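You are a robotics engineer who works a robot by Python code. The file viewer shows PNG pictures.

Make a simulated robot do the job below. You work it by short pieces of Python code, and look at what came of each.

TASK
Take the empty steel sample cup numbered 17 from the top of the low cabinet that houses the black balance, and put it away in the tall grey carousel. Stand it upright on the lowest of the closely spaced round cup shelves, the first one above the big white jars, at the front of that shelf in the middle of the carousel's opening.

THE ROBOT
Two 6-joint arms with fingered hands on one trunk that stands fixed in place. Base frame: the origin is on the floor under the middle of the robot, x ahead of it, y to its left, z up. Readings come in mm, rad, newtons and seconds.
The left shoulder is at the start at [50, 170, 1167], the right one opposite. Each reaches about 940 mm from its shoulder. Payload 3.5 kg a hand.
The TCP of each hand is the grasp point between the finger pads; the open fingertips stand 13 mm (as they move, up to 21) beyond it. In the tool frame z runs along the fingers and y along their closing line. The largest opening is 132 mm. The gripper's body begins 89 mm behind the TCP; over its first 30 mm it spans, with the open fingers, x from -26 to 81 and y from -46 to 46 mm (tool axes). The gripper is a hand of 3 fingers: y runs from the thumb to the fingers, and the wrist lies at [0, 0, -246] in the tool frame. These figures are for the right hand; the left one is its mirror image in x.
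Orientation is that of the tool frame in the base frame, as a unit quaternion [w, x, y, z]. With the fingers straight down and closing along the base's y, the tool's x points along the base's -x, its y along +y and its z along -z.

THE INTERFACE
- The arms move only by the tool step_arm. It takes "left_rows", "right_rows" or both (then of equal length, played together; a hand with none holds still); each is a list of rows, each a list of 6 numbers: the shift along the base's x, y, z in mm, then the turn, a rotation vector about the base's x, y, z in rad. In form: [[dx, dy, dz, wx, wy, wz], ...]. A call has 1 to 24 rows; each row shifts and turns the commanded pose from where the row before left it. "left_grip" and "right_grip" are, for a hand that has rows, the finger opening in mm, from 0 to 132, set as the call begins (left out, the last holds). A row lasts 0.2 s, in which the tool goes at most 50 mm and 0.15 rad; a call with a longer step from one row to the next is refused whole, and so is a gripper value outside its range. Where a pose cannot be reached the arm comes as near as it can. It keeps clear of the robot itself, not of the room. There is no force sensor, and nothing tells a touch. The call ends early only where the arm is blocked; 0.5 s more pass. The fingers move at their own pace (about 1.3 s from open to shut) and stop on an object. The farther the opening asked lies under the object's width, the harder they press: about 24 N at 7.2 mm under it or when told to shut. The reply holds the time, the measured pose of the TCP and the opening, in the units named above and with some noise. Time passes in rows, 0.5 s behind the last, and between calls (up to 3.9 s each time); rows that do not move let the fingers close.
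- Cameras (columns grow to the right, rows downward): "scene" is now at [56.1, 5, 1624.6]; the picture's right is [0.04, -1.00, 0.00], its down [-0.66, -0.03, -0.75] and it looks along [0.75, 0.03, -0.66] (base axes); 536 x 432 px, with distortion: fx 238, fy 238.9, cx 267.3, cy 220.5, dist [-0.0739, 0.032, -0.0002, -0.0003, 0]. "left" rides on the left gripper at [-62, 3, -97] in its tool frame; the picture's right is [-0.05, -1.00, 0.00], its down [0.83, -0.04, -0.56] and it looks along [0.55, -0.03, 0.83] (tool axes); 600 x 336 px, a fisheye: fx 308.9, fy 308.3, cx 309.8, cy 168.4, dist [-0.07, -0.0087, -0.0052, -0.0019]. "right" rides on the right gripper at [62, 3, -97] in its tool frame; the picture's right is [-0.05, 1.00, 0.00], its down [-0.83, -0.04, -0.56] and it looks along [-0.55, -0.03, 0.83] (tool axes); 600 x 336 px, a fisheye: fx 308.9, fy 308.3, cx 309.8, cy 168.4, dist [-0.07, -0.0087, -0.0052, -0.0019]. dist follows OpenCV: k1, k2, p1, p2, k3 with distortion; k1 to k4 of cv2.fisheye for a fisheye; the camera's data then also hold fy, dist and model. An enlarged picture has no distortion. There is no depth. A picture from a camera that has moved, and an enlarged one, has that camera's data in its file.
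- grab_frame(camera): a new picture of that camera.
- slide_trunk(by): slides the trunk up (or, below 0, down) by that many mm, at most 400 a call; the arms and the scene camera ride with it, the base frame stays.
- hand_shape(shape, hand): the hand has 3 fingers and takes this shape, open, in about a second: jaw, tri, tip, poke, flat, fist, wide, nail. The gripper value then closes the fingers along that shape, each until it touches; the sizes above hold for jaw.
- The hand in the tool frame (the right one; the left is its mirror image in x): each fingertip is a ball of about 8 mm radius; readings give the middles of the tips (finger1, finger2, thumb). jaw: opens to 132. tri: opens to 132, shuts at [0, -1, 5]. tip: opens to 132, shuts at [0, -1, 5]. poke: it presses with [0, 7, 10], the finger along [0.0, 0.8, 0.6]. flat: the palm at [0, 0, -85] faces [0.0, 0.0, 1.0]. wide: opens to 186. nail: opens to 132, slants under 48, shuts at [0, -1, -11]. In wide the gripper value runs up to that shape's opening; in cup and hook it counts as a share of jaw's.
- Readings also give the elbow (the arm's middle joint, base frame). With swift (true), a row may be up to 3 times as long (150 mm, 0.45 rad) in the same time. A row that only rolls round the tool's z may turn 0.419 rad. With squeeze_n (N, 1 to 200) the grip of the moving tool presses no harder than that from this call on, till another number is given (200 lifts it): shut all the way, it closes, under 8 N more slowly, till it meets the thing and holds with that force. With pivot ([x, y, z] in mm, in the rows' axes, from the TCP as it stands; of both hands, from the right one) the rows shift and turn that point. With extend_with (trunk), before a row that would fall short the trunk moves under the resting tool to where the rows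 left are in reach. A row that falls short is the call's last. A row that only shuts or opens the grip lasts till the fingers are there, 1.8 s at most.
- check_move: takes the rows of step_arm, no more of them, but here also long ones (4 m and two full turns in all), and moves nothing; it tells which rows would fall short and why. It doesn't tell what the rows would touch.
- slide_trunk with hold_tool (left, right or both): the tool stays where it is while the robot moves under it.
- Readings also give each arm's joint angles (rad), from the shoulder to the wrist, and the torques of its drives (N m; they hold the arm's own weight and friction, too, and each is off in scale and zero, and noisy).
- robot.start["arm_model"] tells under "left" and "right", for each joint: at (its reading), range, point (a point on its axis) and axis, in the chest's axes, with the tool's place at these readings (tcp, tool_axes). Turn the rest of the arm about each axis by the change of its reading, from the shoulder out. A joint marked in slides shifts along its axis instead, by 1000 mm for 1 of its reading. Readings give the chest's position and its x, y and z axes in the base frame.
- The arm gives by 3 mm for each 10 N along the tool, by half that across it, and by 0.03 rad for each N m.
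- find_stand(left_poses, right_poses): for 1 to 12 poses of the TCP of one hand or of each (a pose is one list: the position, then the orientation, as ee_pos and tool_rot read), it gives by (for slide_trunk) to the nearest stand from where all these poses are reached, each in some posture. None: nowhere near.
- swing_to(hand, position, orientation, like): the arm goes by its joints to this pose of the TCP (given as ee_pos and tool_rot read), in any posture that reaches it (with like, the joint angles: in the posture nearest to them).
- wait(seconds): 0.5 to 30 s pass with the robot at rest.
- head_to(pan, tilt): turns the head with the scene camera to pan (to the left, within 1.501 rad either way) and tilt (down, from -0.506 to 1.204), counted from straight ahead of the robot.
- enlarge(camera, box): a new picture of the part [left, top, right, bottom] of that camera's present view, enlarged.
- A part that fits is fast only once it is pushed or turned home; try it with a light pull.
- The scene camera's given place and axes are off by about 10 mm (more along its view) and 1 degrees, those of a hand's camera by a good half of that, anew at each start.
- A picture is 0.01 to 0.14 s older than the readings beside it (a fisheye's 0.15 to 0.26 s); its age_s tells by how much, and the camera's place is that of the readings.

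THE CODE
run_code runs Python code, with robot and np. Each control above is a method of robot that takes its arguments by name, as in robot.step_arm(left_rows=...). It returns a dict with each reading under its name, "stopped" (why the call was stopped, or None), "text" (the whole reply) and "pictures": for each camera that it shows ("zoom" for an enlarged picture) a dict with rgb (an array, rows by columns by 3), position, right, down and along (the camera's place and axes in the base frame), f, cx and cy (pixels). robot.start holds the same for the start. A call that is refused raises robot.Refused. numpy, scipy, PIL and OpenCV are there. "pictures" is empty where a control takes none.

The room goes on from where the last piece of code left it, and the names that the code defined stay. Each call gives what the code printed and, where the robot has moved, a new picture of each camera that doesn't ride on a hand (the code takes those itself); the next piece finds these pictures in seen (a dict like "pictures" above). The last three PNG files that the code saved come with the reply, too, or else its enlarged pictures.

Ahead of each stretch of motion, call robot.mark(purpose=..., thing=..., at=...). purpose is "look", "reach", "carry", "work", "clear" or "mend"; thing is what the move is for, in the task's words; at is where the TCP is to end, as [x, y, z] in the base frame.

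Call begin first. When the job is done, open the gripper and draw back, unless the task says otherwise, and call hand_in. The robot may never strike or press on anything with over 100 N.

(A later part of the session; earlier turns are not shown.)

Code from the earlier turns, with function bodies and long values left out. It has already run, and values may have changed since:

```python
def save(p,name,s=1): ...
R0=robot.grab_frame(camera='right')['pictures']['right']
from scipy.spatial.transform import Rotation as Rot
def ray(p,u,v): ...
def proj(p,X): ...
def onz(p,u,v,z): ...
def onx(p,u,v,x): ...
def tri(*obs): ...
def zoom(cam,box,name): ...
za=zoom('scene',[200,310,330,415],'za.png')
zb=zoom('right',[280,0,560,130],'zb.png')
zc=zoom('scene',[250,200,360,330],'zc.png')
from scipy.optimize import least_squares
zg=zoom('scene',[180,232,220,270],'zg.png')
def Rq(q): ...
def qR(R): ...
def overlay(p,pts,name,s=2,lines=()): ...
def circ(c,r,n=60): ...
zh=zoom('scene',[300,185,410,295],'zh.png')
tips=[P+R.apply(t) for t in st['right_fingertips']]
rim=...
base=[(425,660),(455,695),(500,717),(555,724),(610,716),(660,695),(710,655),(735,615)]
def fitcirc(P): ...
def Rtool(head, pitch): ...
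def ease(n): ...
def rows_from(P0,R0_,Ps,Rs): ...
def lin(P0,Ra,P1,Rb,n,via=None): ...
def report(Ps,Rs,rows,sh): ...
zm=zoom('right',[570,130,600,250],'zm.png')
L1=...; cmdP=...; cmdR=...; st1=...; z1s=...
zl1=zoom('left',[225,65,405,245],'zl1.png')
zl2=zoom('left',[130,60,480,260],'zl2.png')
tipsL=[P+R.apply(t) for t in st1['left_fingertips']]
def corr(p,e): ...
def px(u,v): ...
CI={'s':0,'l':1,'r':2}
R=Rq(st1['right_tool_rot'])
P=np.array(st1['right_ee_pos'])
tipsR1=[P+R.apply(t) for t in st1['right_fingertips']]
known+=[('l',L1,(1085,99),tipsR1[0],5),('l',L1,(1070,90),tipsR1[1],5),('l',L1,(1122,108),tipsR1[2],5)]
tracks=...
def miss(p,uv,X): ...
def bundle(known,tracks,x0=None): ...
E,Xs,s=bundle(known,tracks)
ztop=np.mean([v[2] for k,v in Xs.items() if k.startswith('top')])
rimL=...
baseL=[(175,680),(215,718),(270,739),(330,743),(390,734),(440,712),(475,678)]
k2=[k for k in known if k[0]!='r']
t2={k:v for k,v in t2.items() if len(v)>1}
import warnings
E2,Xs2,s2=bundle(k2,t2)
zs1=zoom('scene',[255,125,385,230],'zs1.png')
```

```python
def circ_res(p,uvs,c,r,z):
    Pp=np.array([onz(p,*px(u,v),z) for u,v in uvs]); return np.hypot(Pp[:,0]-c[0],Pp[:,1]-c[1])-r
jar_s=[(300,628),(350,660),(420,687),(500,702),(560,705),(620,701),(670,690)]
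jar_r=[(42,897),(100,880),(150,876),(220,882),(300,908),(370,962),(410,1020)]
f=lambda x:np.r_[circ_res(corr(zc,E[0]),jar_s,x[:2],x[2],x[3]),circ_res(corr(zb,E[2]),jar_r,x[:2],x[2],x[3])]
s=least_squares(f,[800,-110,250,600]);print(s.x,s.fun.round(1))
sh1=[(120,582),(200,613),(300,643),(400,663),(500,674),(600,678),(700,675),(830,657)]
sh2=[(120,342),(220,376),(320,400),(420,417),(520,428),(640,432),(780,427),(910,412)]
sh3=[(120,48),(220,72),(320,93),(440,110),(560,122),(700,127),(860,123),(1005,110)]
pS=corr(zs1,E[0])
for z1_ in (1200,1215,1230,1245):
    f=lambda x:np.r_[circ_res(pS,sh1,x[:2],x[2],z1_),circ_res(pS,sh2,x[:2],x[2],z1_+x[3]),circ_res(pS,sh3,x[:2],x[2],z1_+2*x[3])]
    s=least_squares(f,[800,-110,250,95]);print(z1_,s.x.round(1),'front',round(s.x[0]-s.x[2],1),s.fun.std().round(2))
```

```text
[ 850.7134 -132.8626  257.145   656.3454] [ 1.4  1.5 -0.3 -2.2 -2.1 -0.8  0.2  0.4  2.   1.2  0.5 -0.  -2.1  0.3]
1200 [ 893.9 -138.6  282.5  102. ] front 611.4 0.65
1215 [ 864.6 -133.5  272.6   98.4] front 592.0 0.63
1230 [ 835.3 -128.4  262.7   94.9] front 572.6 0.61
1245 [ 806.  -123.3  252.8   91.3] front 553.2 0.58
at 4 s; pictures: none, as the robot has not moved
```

```python
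cup=np.array([597.5,270.2,961.5])
RG=Rtool(-40,3); dirG=RG.apply([0,0,1])
PG=cup+[0,0,38]-2*dirG
Ps,Rs=lin(cmdP,cmdR,PG,RG,10,via=PG-75*dirG+[0,0,4]); rowsL=rows_from(cmdP,cmdR,Ps,Rs); report(Ps,Rs,rowsL,[50,170,1167])
ck=robot.check_move(left_rows=rowsL)['text']; print(ck)
if 'every row is in reach' in ck:
    robot.mark(purpose='reach',thing='steel sample cup 17',at=PG.tolist())
    r=robot.step_arm(left_rows=rowsL); print(r['text'])
    cmdP,cmdR=PG,RG; st2=r
    L2=robot.grab_frame(camera='left')['pictures']['left']
    P=np.array(r['left_ee_pos']);R=Rq(r['left_tool_rot']); print(PG,np.degrees((R*RG.inv()).as_rotvec()))
    overlay(corr(L2,E[1]),[],'l2.png',lines=[circ(cup,25),circ(cup+[0,0,72.5],25.7)])
    z2s=zoom('scene',[150,215,230,285],'z2s.png')
```

```text
[ 488.  336. 1071.] wrist [ 315.  507. 1108.] L 433 el -8 bend 95 step 10 0.007
[ 498.  332. 1060.] wrist [ 323.  502. 1095.] L 436 el -10 bend 93 step 15 0.012
[ 510.  327. 1047.] wrist [ 334.  496. 1079.] L 441 el -11 bend 91 step 18 0.015
[ 524.  320. 1035.] wrist [ 346.  487. 1064.] L 446 el -13 bend 89 step 20 0.017
[ 539.  312. 1023.] wrist [ 358.  477. 1049.] L 451 el -15 bend 86 step 20 0.018
[ 554.  303. 1014.] wrist [ 371.  466. 1036.] L 456 el -17 bend 83 step 20 0.018
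[ 568.  293. 1007.] wrist [ 383.  455. 1026.] L 461 el -18 bend 81 step 18 0.017
[ 580.  284. 1003.] wrist [ 394.  444. 1019.] L 464 el -19 bend 79 step 16 0.015
[ 590.  277. 1001.] wrist [ 402.  435. 1015.] L 467 el -19 bend 77 step 13 0.012
[ 596.  271. 1000.] wrist [ 408.  429. 1012.] L 468 el -19 bend 76 step 8 0.007
every row is in reach
left fingertips at the last pose, as now bent (base frame): [[636.0, 309.0, 1013.0], [635.0, 310.0, 989.0], [563.0, 225.0, 1001.0]]
time: 6.9
left_ee_pos: [596.5, 269.9, 1001.0]
left_tool_rot: [0.647, 0.246, 0.682, -0.236]
left_width: 92.7
left_shape: jaw
left_fingertips: [[-12.1, 55.3, 4.7], [12.1, 55.0, 4.6], [0.1, -57.7, 3.5]]
left_joint angles: [0.627, 1.239, 0.0, 0.045, 1.606, -1.319, -0.326]
left_joint torques: [-0.43, 8.95, -0.09, -7.8, 0.87, -0.45, 0.04]
left_elbow: [327.4, 373.2, 1047.1]
right_ee_pos: [402.9, -341.6, 1080.8]
right_tool_rot: [-0.003, 0.223, 0.975, 0.0]
right_width: 131.8
right_shape: jaw
right_fingertips: [[12.5, 74.7, 4.6], [-12.5, 73.5, 4.4], [-0.5, -75.1, 4.6]]
right_joint angles: [0.454, 1.96, 0.0, 0.005, -0.002, -1.965, -1.576]
right_joint torques: [0.15, 9.65, -0.83, 9.68, 0.03, 0.03, -0.06]
right_elbow: [320.4, -301.0, 1291.9]
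left joints allow a turn about the tool's z of: [2.618, -3.316]
trunk travel left (down, up): [-652.0, 58.0]
chest position: [0.7, 0.6, 1165.5]
chest axes: [[1.0, 0.0, -0.0006], [0.0, 1.0, -0.0001], [0.0006, 0.0001, 1.0]]
head pan, tilt: [0.044, 0.726]
[595.97   271.4838 999.6047] [-0.194   0.0878  0.1361]
at 7 s; pictures: scene, l2.png, z2s.png
```

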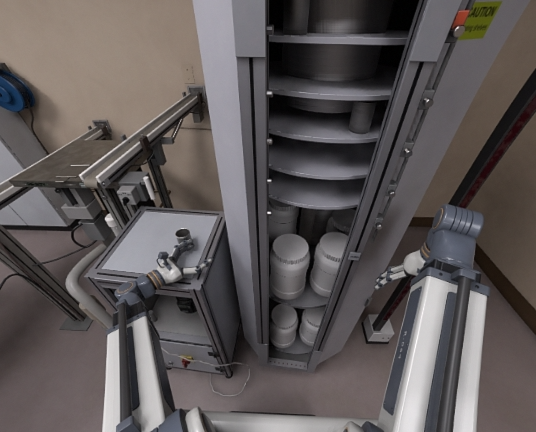

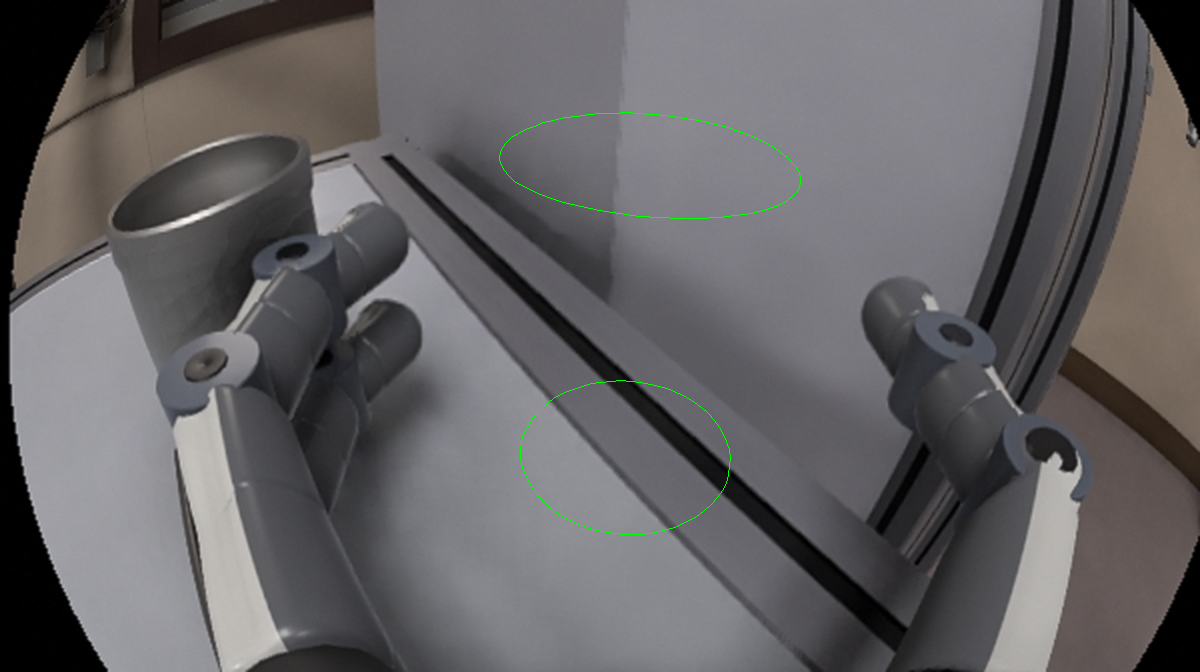

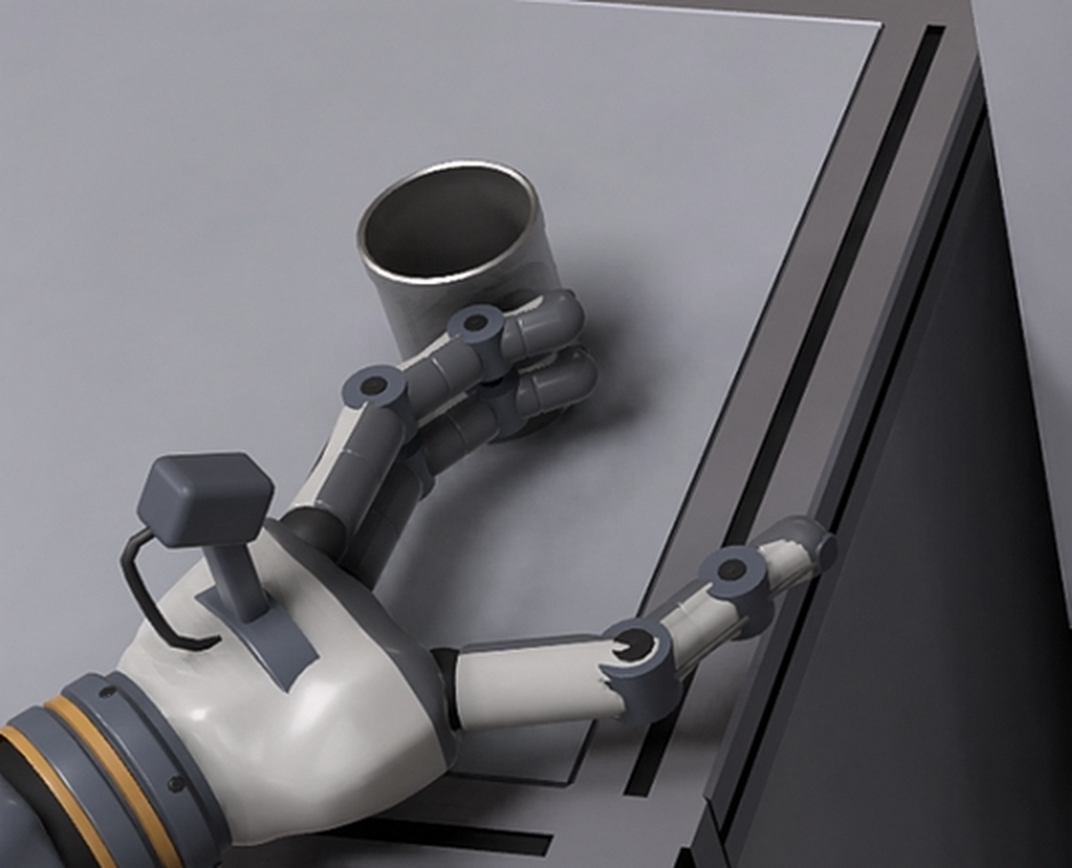

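```python
z2c=zoom('scene',[168,222,202,256],'z2c.png')
z2l=zoom('left',[40,50,220,230],'z2l.png')
```

```text
at 7 s; pictures: z2c.png, z2l.png
```

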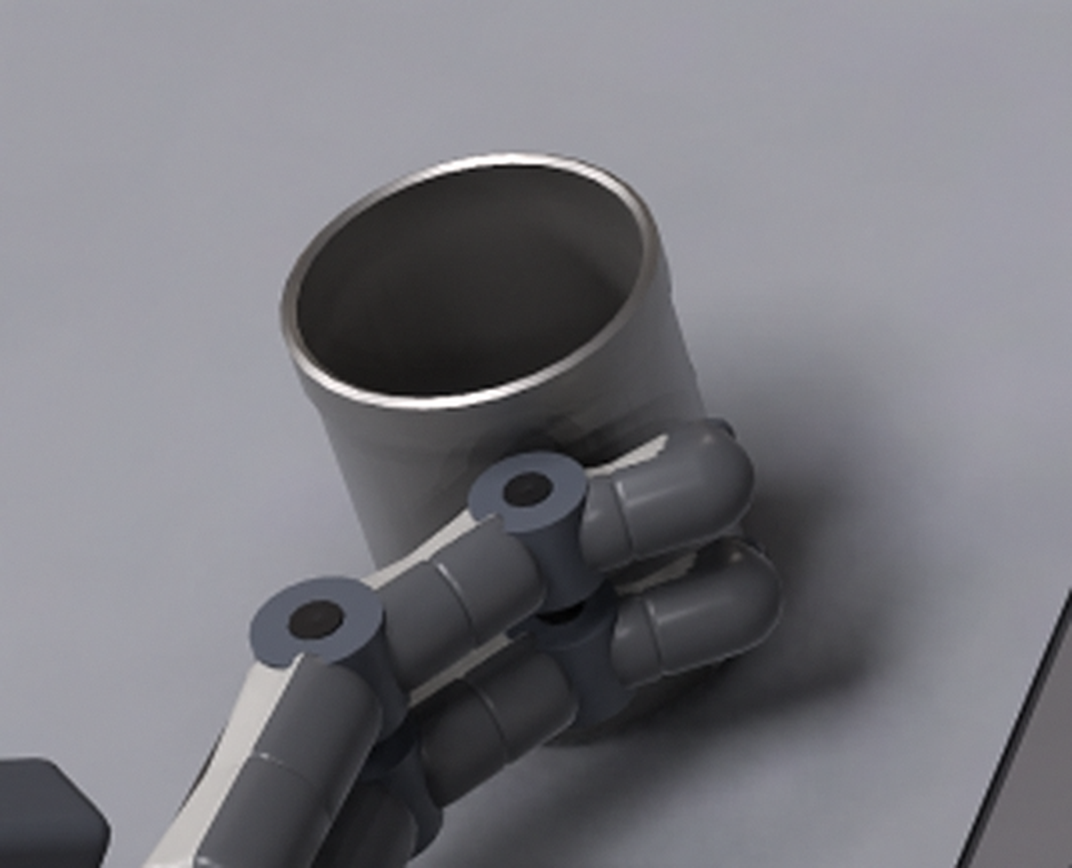

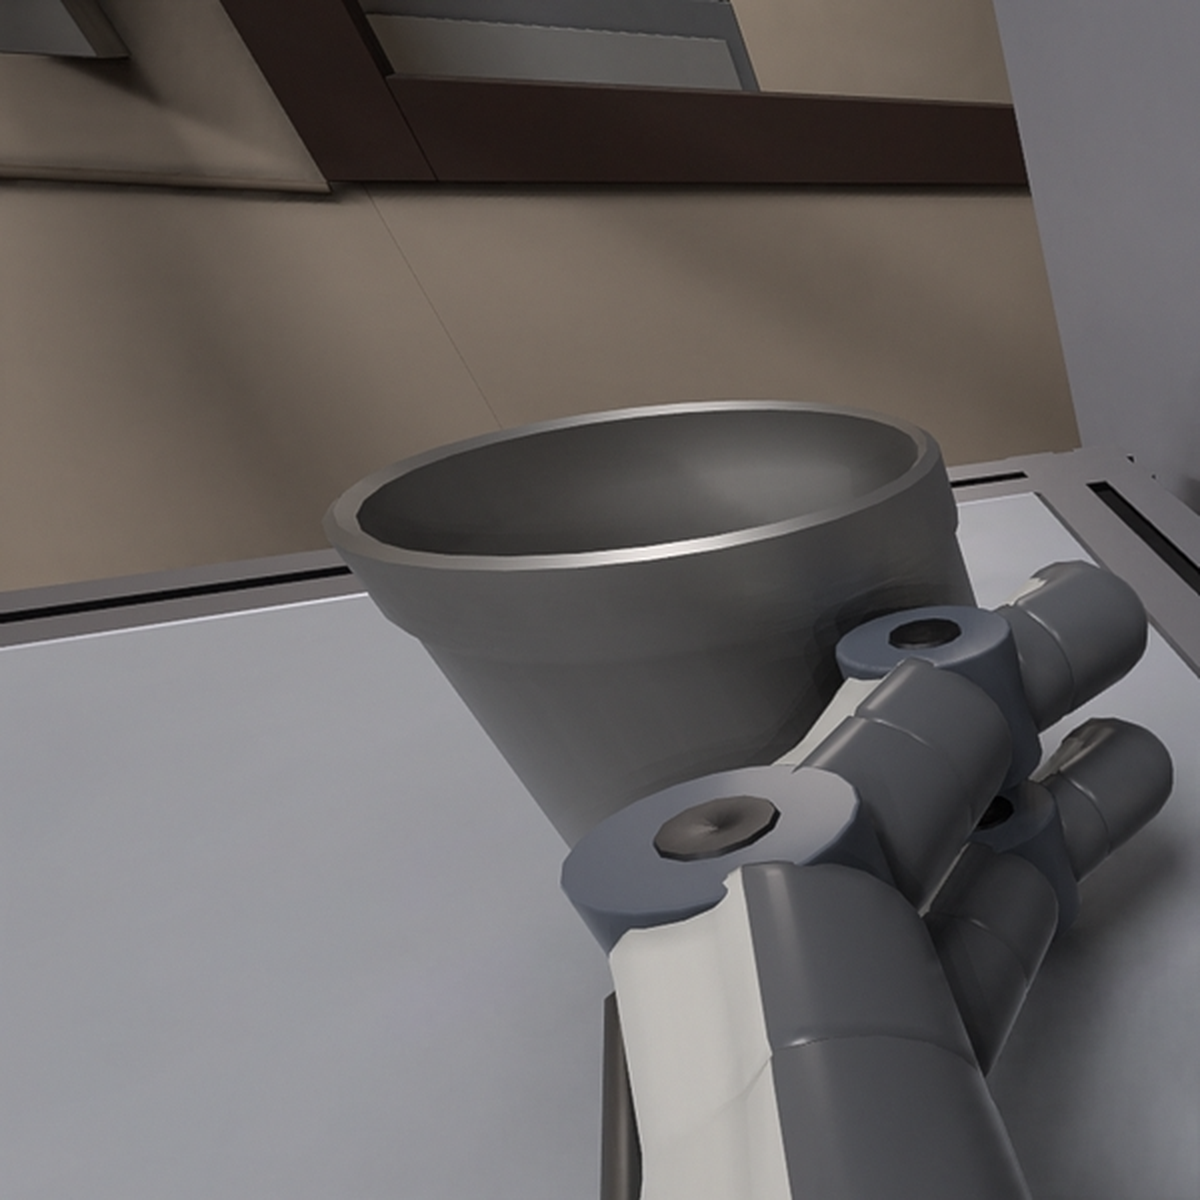

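```python
rim2=[(280,315),(295,265),(345,210),(420,168),(510,152),(590,165),(645,205),(663,250),(645,305),(595,355),(520,393),(430,410),(360,400),(305,367)]
rim2l=[(323,525),(370,478),(480,434),(600,410),(730,401),(850,407),(920,425),(941,452),(900,492),(800,530),(680,560),(560,571),(430,567),(350,550)]
for nm,p,rm in (('s',corr(z2c,E[0]),rim2),('l',corr(z2l,E[1]),rim2l)):
    for h in (70,72.5,75): print(nm,h,fitcirc(np.array([onz(p,*px(u,v),961.5+h) for u,v in rm])))
print('far corner',tri((corr(z2s,E[0]),*px(882,23)),(corr(z2l,E[1]),*px(1033,492))))
cup2=np.r_[fitcirc(np.array([onz(corr(z2c,E[0]),*px(u,v),961.5+72.5) for u,v in rim2]))[0],961.5]
print(cup2, 'in tool',R.inv().apply(cup2+[0,0,38]-P))
overlay(corr(z2c,E[0]),[],'z2c.png',lines=[circ(cup2,25),circ(cup2+[0,0,72.5],25.7)])
```

```text
s 70 (array([655.5, 343.4]), np.float64(26.1), np.float64(0.3))
s 72.5 (array([653., 342.]), np.float64(26.0), np.float64(0.3))
s 75 (array([650.5, 340.6]), np.float64(25.9), np.float64(0.3))
l 70 (array([660. , 342.5]), np.float64(27.6), np.float64(0.8))
l 72.5 (array([651. , 342.3]), np.float64(25.8), np.float64(0.75))
l 75 (array([642.1, 342.1]), np.float64(23.9), np.float64(0.7))
far corner (array([831.6, 261.4, 961.4]), [0.2, 0.2])
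[653.  342.  961.5] in tool [ 1.3168 91.5611 -2.7822]
at 7 s; pictures: z2c.png
```

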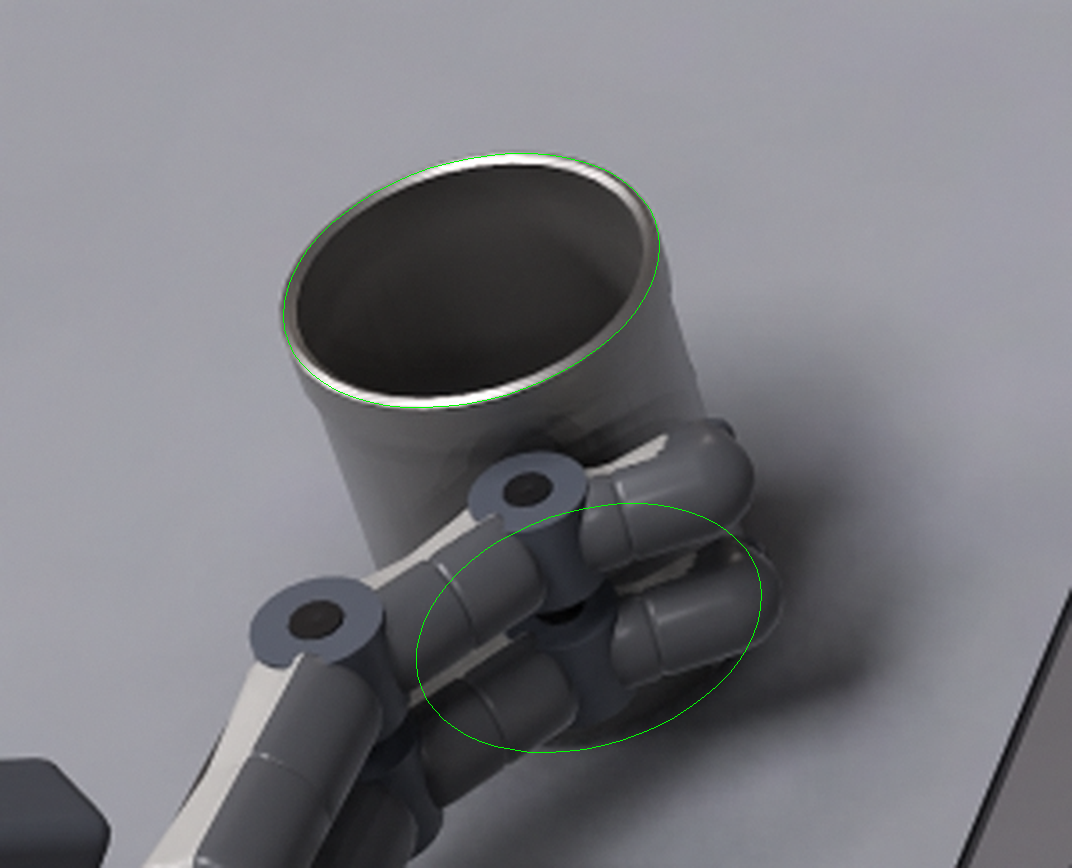

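```python
cup2=np.array([652.3,342.1,961.5])
RG=Rtool(-22,3); dirG=RG.apply([0,0,1]); PG=cup2+[0,0,37]-2*dirG
PC=PG-58*dirG+[0,0,1]
d0=cmdR.apply([0,0,1]); y0=cmdR.apply([0,1,0])
ctrl=[cmdP,cmdP-75*d0-8*y0,PC-45*dirG-35*RG.apply([0,1,0]),PC]
ss=ease(12)
Ps=[(1-a)**3*ctrl[0]+3*a*(1-a)**2*ctrl[1]+3*a*a*(1-a)*ctrl[2]+a**3*ctrl[3] for a in ss]
sm=lambda a:np.clip(a,0,1)**2*(3-2*np.clip(a,0,1))
rv=(RG*cmdR.inv()).as_rotvec(); Rs=[Rot.from_rotvec(rv*sm((a-.2)/.8))*cmdR for a in ss]
rowsL=rows_from(cmdP,cmdR,Ps,Rs); report(Ps,Rs,rowsL,[50,170,1167])
fing=np.array([[0,55,5],[0,60,-18],[0,64,-47],[0,-58,4],[0,-62,-18]])
for Pp,Rr in zip([cmdP]+Ps,[cmdR]+Rs):
    F=Pp+Rr.apply(fing); print(round((np.hypot(*(F[:,:2]-cup2[:2]).T)-25-9).min()),end=' ')
print(robot.check_move(left_rows=rowsL)['text'])
```

```text
[ 588.  277. 1000.] wrist [ 400.  435. 1013.] L 465 el -19 bend 77 step 9 0.0
[ 578.  285. 1001.] wrist [ 390.  443. 1014.] L 462 el -19 bend 78 step 13 0.0
[ 568.  295. 1002.] wrist [ 380.  452. 1014.] L 460 el -19 bend 80 step 14 0.0
[ 559.  306. 1002.] wrist [ 369.  462. 1015.] L 458 el -19 bend 81 step 14 0.01
[ 554.  317. 1003.] wrist [ 359.  466. 1016.] L 454 el -19 bend 81 step 13 0.035
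[ 552.  328. 1003.] wrist [ 349.  466. 1016.] L 447 el -20 bend 79 step 11 0.055
[ 555.  338. 1004.] wrist [ 344.  463. 1017.] L 442 el -20 bend 75 step 10 0.063
[ 562.  347. 1004.] wrist [ 343.  459. 1017.] L 438 el -20 bend 72 step 11 0.06
[ 571.  354. 1004.] wrist [ 347.  456. 1016.] L 439 el -20 bend 69 step 11 0.047
[ 581.  359. 1003.] wrist [ 355.  454. 1016.] L 443 el -20 bend 66 step 11 0.029
[ 590.  362. 1003.] wrist [ 363.  455. 1016.] L 449 el -20 bend 65 step 10 0.013
[ 597.  365. 1003.] wrist [ 369.  457. 1016.] L 455 el -19 bend 64 step 7 0.003
0 2 5 12 20 29 37 42 46 46 46 45 44 every row is in reach
left fingertips at the last pose, as now bent (base frame): [[622.0, 413.0, 1016.0], [621.0, 413.0, 992.0], [579.0, 310.0, 1004.0]]
at 7 s; pictures: scene
```

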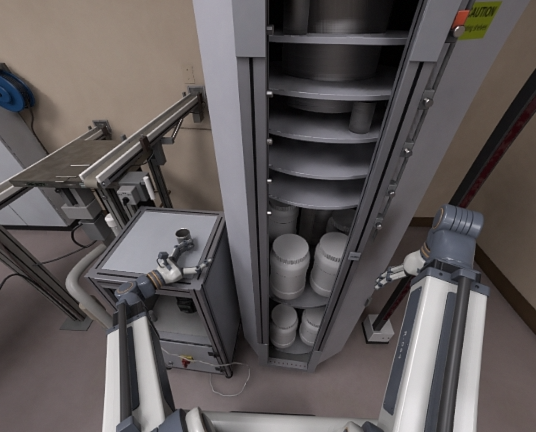

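```python
robot.mark(purpose='mend',thing='steel sample cup 17',at=PC.tolist())
r=robot.step_arm(left_rows=rowsL); print(r['text'][:420],r['stopped'])
cmdP,cmdR=Ps[-1],Rs[-1]; st3=r
L3=robot.grab_frame(camera='left')['pictures']['left']
P=np.array(r['left_ee_pos']);R=Rq(r['left_tool_rot']); print(cmdP,np.degrees((R*cmdR.inv()).as_rotvec()))
overlay(corr(L3,E[1]),[],'l3.png',lines=[circ(cup2,25),circ(cup2+[0,0,72.5],25.7)])
z3s=zoom('scene',[140,215,220,285],'z3s.png')
overlay(corr(z3s,E[0]),[P+R.apply(t) for t in r['left_fingertips']],'z3s.png',lines=[circ(cup2,25),circ(cup2+[0,0,72.5],25.7)])
```

```text
time: 9.6
left_ee_pos: [596.8, 364.7, 1004.1]
left_tool_rot: [0.675, 0.137, 0.713, -0.135]
left_width: 92.7
left_shape: jaw
left_fingertips: [[-12.1, 55.3, 4.7], [12.1, 55.0, 4.6], [0.1, -57.7, 3.5]]
left_joint angles: [0.733, 1.237, 0.0, 0.035, 1.674, -1.129, -0.339]
left_joint torques: [-0.07, 8.93, -0.01, -8.85, 0.81, -0.53, -0.02]
left_elbow: [299.9, 394.2, 1050.6]
right_ee_pos: [402.9, -341.6, 1080.8]
right_tool None
[ 596.7452  364.5456 1002.6402] [-0.3816  0.2106 -0.1636]
at 10 s; pictures: scene, l3.png, z3s.png
```

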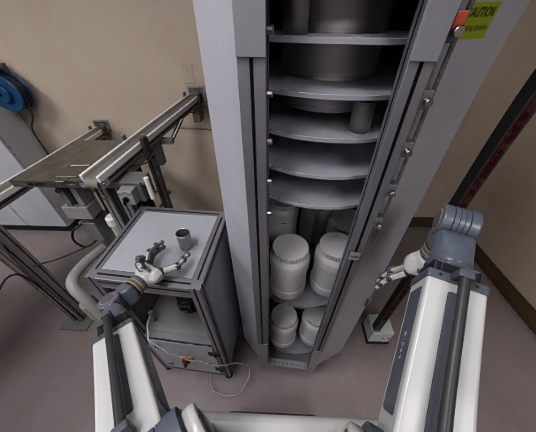

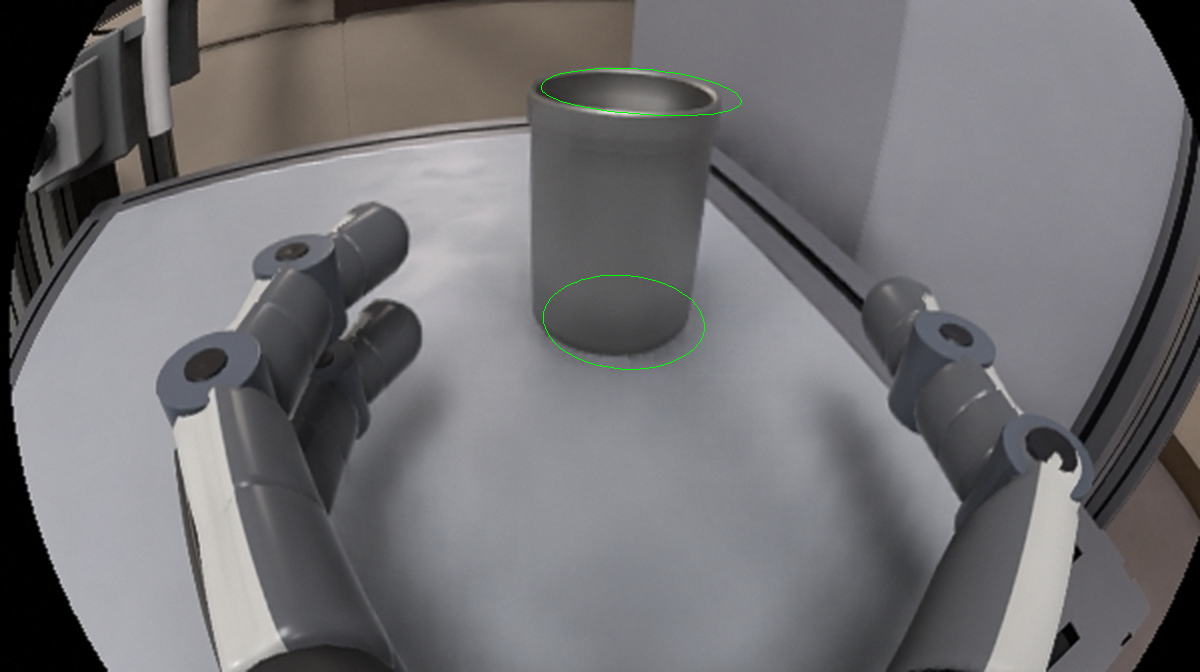

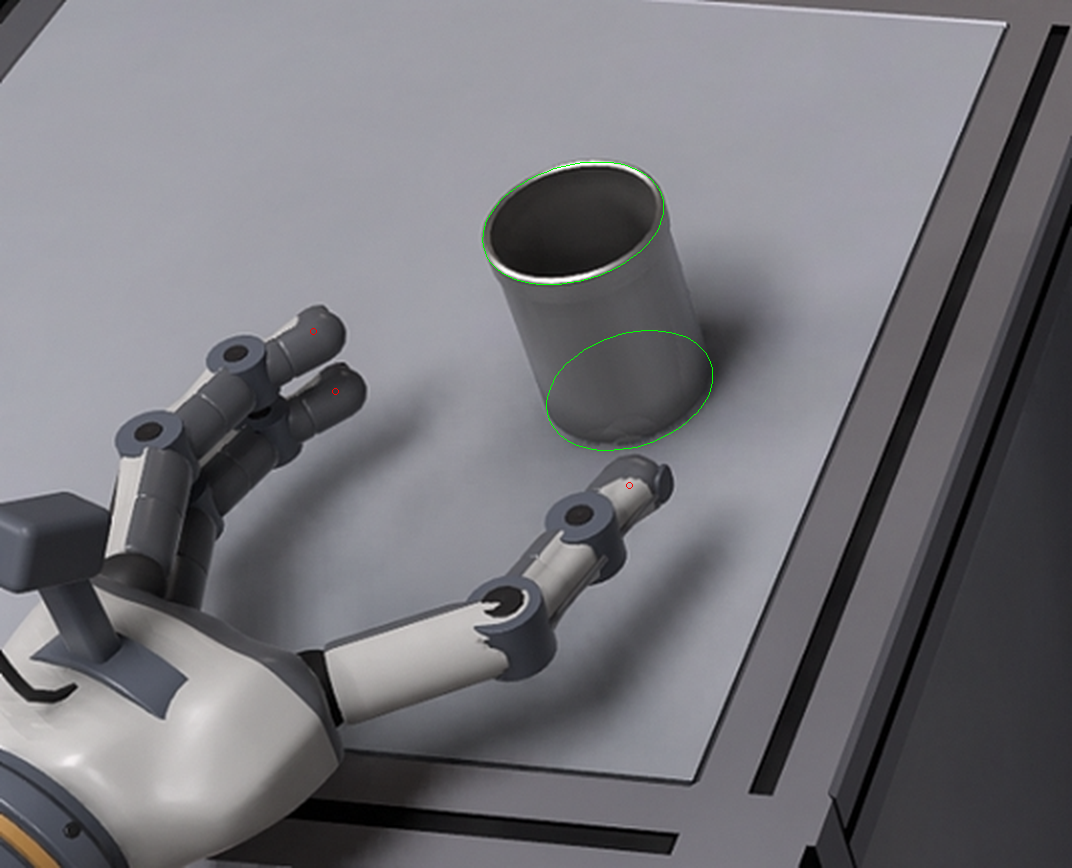

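```python
z3l=zoom('left',[235,25,395,185],'z3l.png')
z3w=zoom('left',[130,40,480,240],'z3w.png')
tips3=[P+R.apply(t) for t in r['left_fingertips']]
overlay(corr(z3w,E[1]),tips3+[Xs['top_f']],'z3w.png')
print(L3['position'],z3l['position'],R.inv().apply(L3['position']-P),Rq(st1['left_tool_rot']).inv().apply(L1['position']-np.array(st1['left_ee_pos'])))
```

```text
[ 512.3  402.1 1071.1] [ 512.3  402.1 1071.1] [-62.0066   2.2528 -95.8025] [-62.857    2.9679 -97.8485]
at 10 s; pictures: z3l.png, z3w.png
```

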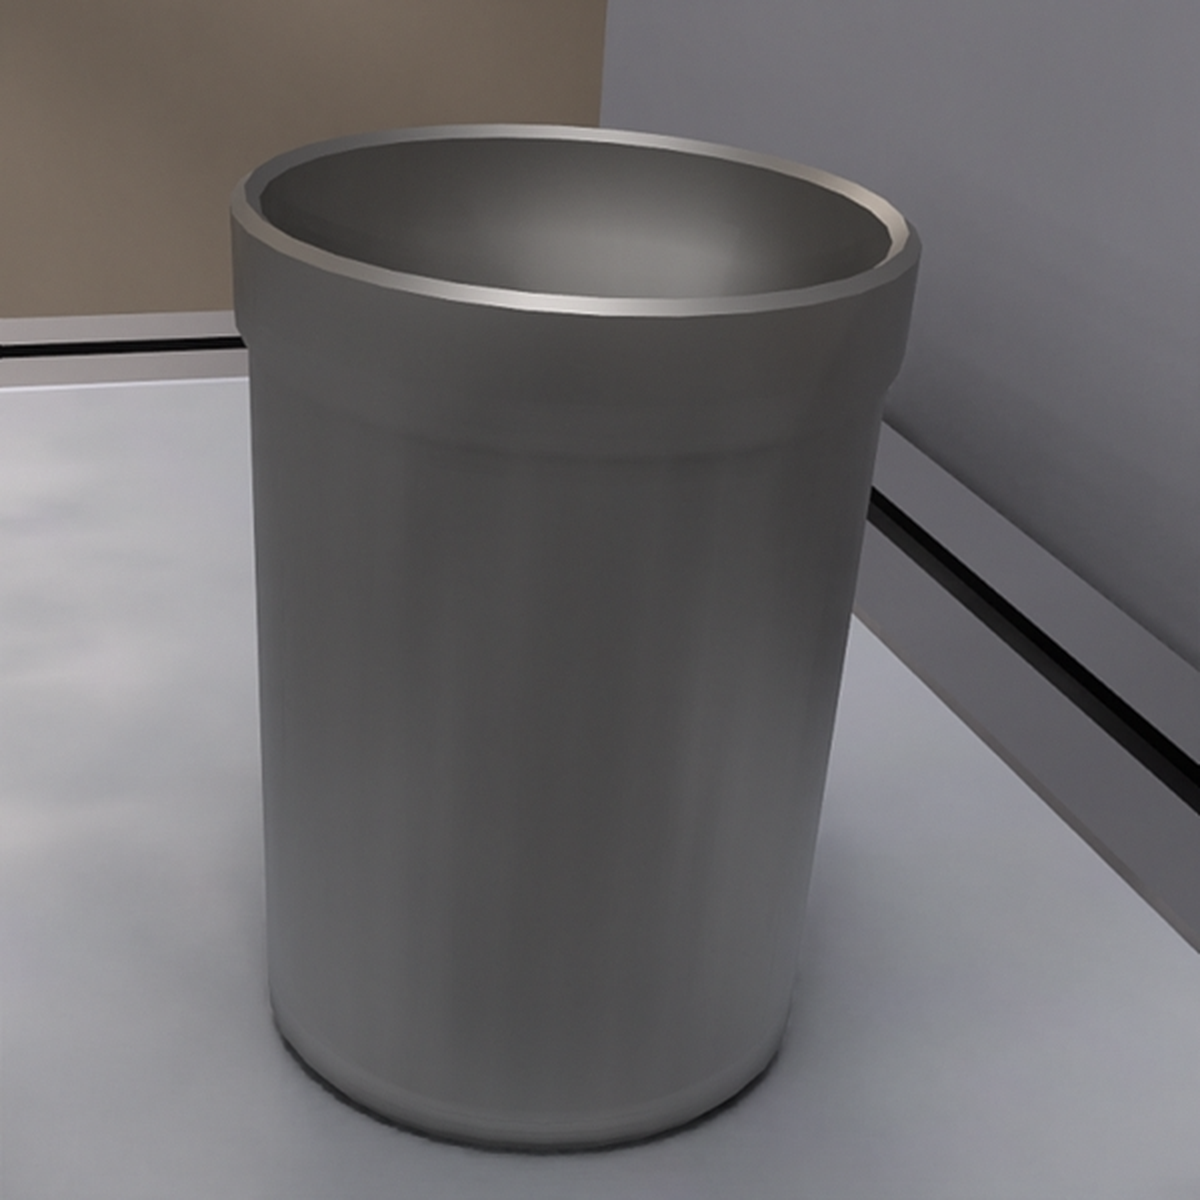

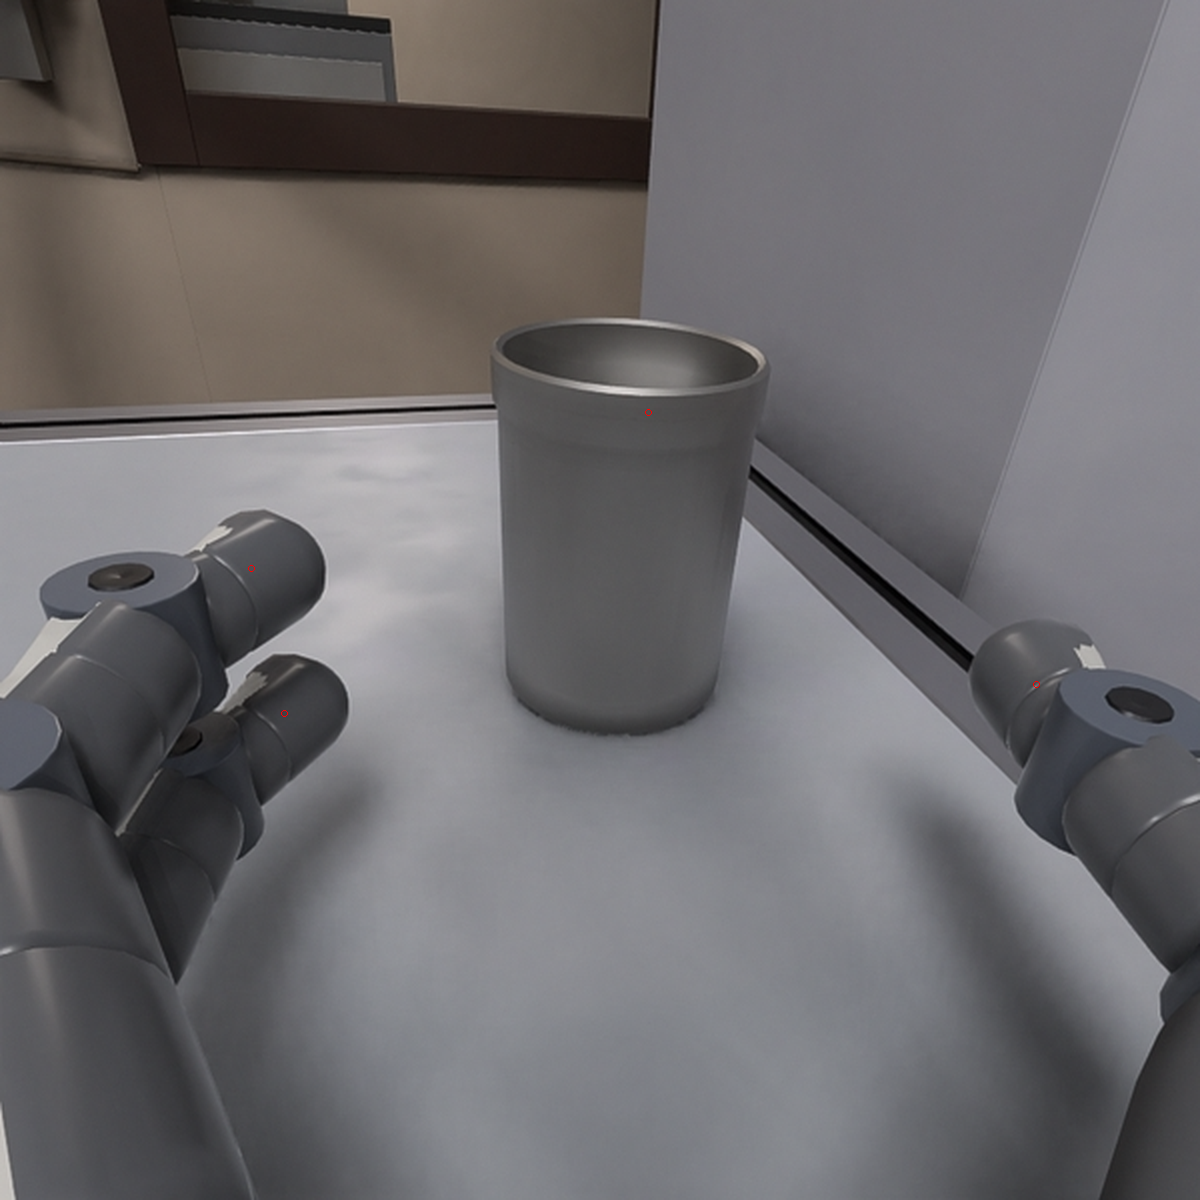

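```python
rim3l=[(231,205),(260,165),(350,135),(500,124),(650,133),(790,162),(880,197),(921,245),(890,280),(800,305),(660,317),(500,308),(360,283),(265,243)]
base3l=[(290,1045),(340,1095),(430,1133),(550,1148),(660,1135),(740,1095),(778,1052)]
pl=corr(z3l,E[1]); ps=corr(z2c,E[0])
for h in (70,71,72.5): print(h,fitcirc(np.array([onz(pl,*px(u,v),961.5+h) for u,v in rim3l])),fitcirc(np.array([onz(ps,*px(u,v),961.5+h) for u,v in rim2])))
for h in (0,2,4): print('base',h,fitcirc(np.array([onz(pl,*px(u,v),961.5+h) for u,v in base3l])))
```

```text
70 (array([660.7, 343.1]), np.float64(26.6), np.float64(0.49)) (array([655.5, 343.4]), np.float64(26.1), np.float64(0.3))
71 (array([656.9, 344.7]), np.float64(25.9), np.float64(0.48)) (array([654.5, 342.9]), np.float64(26.1), np.float64(0.3))
72.5 (array([651.3, 347.1]), np.float64(24.9), np.float64(0.46)) (array([653., 342.]), np.float64(26.0), np.float64(0.3))
base 0 (array([658.2, 344. ]), np.float64(24.6), np.float64(0.1))
base 2 (array([655.5, 345.1]), np.float64(24.1), np.float64(0.1))
base 4 (array([652.8, 346.3]), np.float64(23.7), np.float64(0.09))
at 10 s; pictures: none, as the robot has not moved
```

```python
cup2=np.array([655.5,344.0,961.5])
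PG=cup2+[0,0,36]-1.5*dirG
Ps,Rs=lin(cmdP,cmdR,PG,RG,6); rowsL=rows_from(cmdP,cmdR,Ps,Rs)
robot.mark(purpose='reach',thing='steel sample cup 17',at=PG.tolist())
r=robot.step_arm(left_rows=rowsL); print(r['text'][:420],r['stopped'])
cmdP,cmdR=Ps[-1],Rs[-1]; st4=r
L4=robot.grab_frame(camera='left')['pictures']['left']
P=np.array(r['left_ee_pos']);R=Rq(r['left_tool_rot']); print(cmdP,np.degrees((R*cmdR.inv()).as_rotvec()))
overlay(corr(L4,E[1]),[],'l4.png',lines=[circ(cup2,25),circ(cup2+[0,0,71],25.7)])
z4s=zoom('scene',[140,205,220,275],'z4s.png')
```

```text
time: 11.4
left_ee_pos: [655.0, 342.7, 999.0]
left_tool_rot: [0.675, 0.137, 0.713, -0.135]
left_width: 92.7
left_shape: jaw
left_fingertips: [[-12.1, 55.3, 4.7], [12.1, 55.0, 4.6], [0.1, -57.7, 3.5]]
left_joint angles: [0.616, 1.25, 0.0, 0.066, 1.712, -1.018, -0.34]
left_joint torques: [-0.09, 9.71, -0.05, -8.46, 0.7, -0.6, -0.01]
left_elbow: [347.6, 380.6, 1044.9]
right_ee_pos: [402.9, -341.6, 1080.8]
right_tool_rot None
[654.1111 344.5611 997.5785] [-0.3816  0.2106 -0.1636]
at 11 s; pictures: scene, l4.png, z4s.png
```

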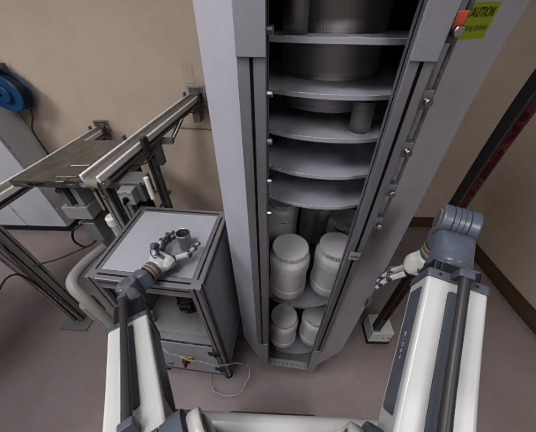

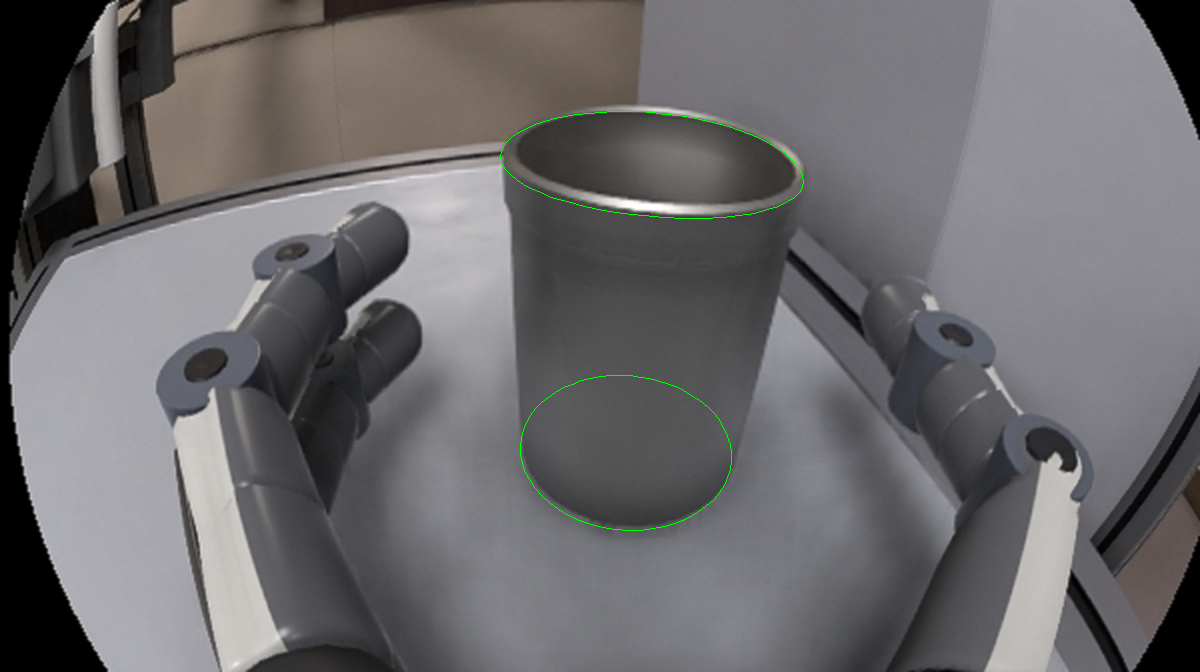

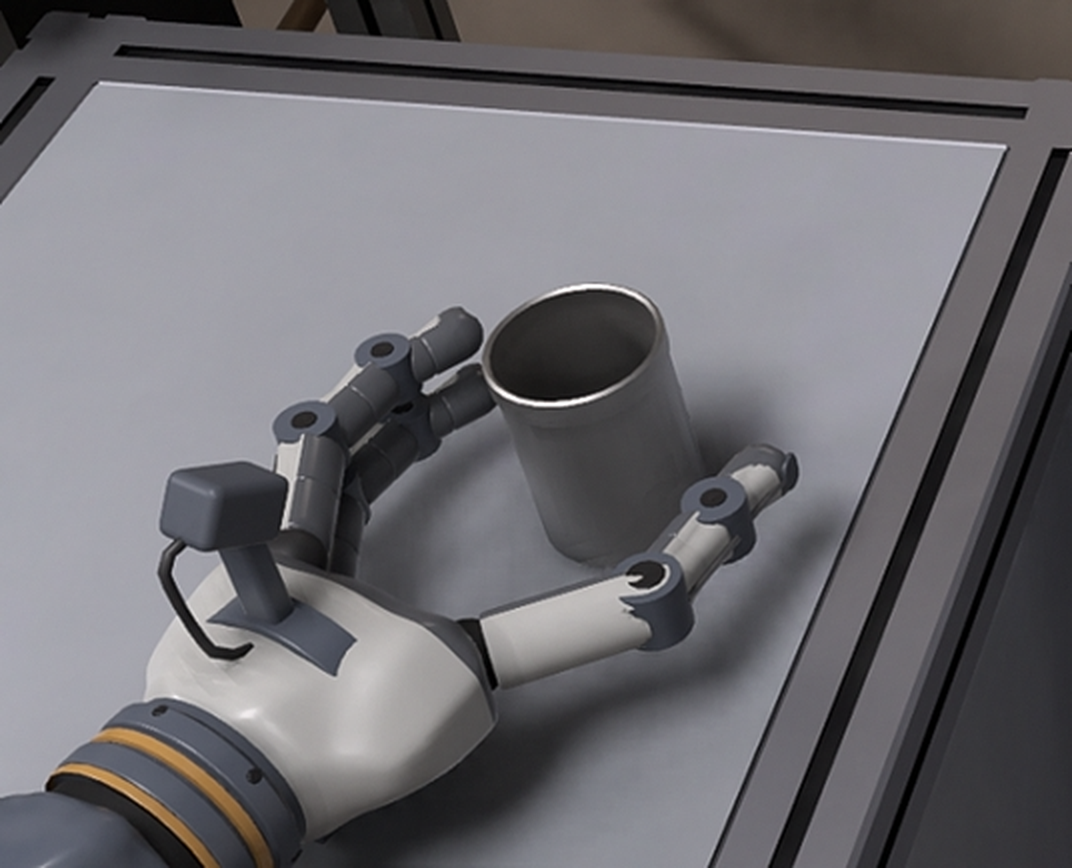

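```python
r=robot.step_arm(left_rows=[[0]*6],left_grip=0,squeeze_n=16); print(r['text'][:420],r['stopped'])
st5=r
L5=robot.grab_frame(camera='left')['pictures']['left']
overlay(corr(L5,E[1]),[],'l5.png',lines=[circ(cup2,25),circ(cup2+[0,0,71],25.7)])
z5s=zoom('scene',[140,205,220,275],'z5s.png')
```

```text
time: 14.1
left_ee_pos: [655.1, 342.7, 998.9]
left_tool_rot: [0.675, 0.137, 0.713, -0.134]
left_width: 45.7
left_shape: jaw
left_fingertips: [[-12.3, 29.2, 4.8], [11.7, 28.7, 5.1], [0.3, -32.5, 3.8]]
left_joint angles: [0.616, 1.25, 0.0, 0.066, 1.712, -1.018, -0.34]
left_joint torques: [-0.2, 9.6, -0.11, -8.01, 0.81, -0.52, -0.02]
left_elbow: [347.6, 380.6, 1044.9]
right_ee_pos: [403.0, -341.7, 1080.7]
right_tool_rot None
at 14 s; pictures: scene, l5.png, z5s.png
```

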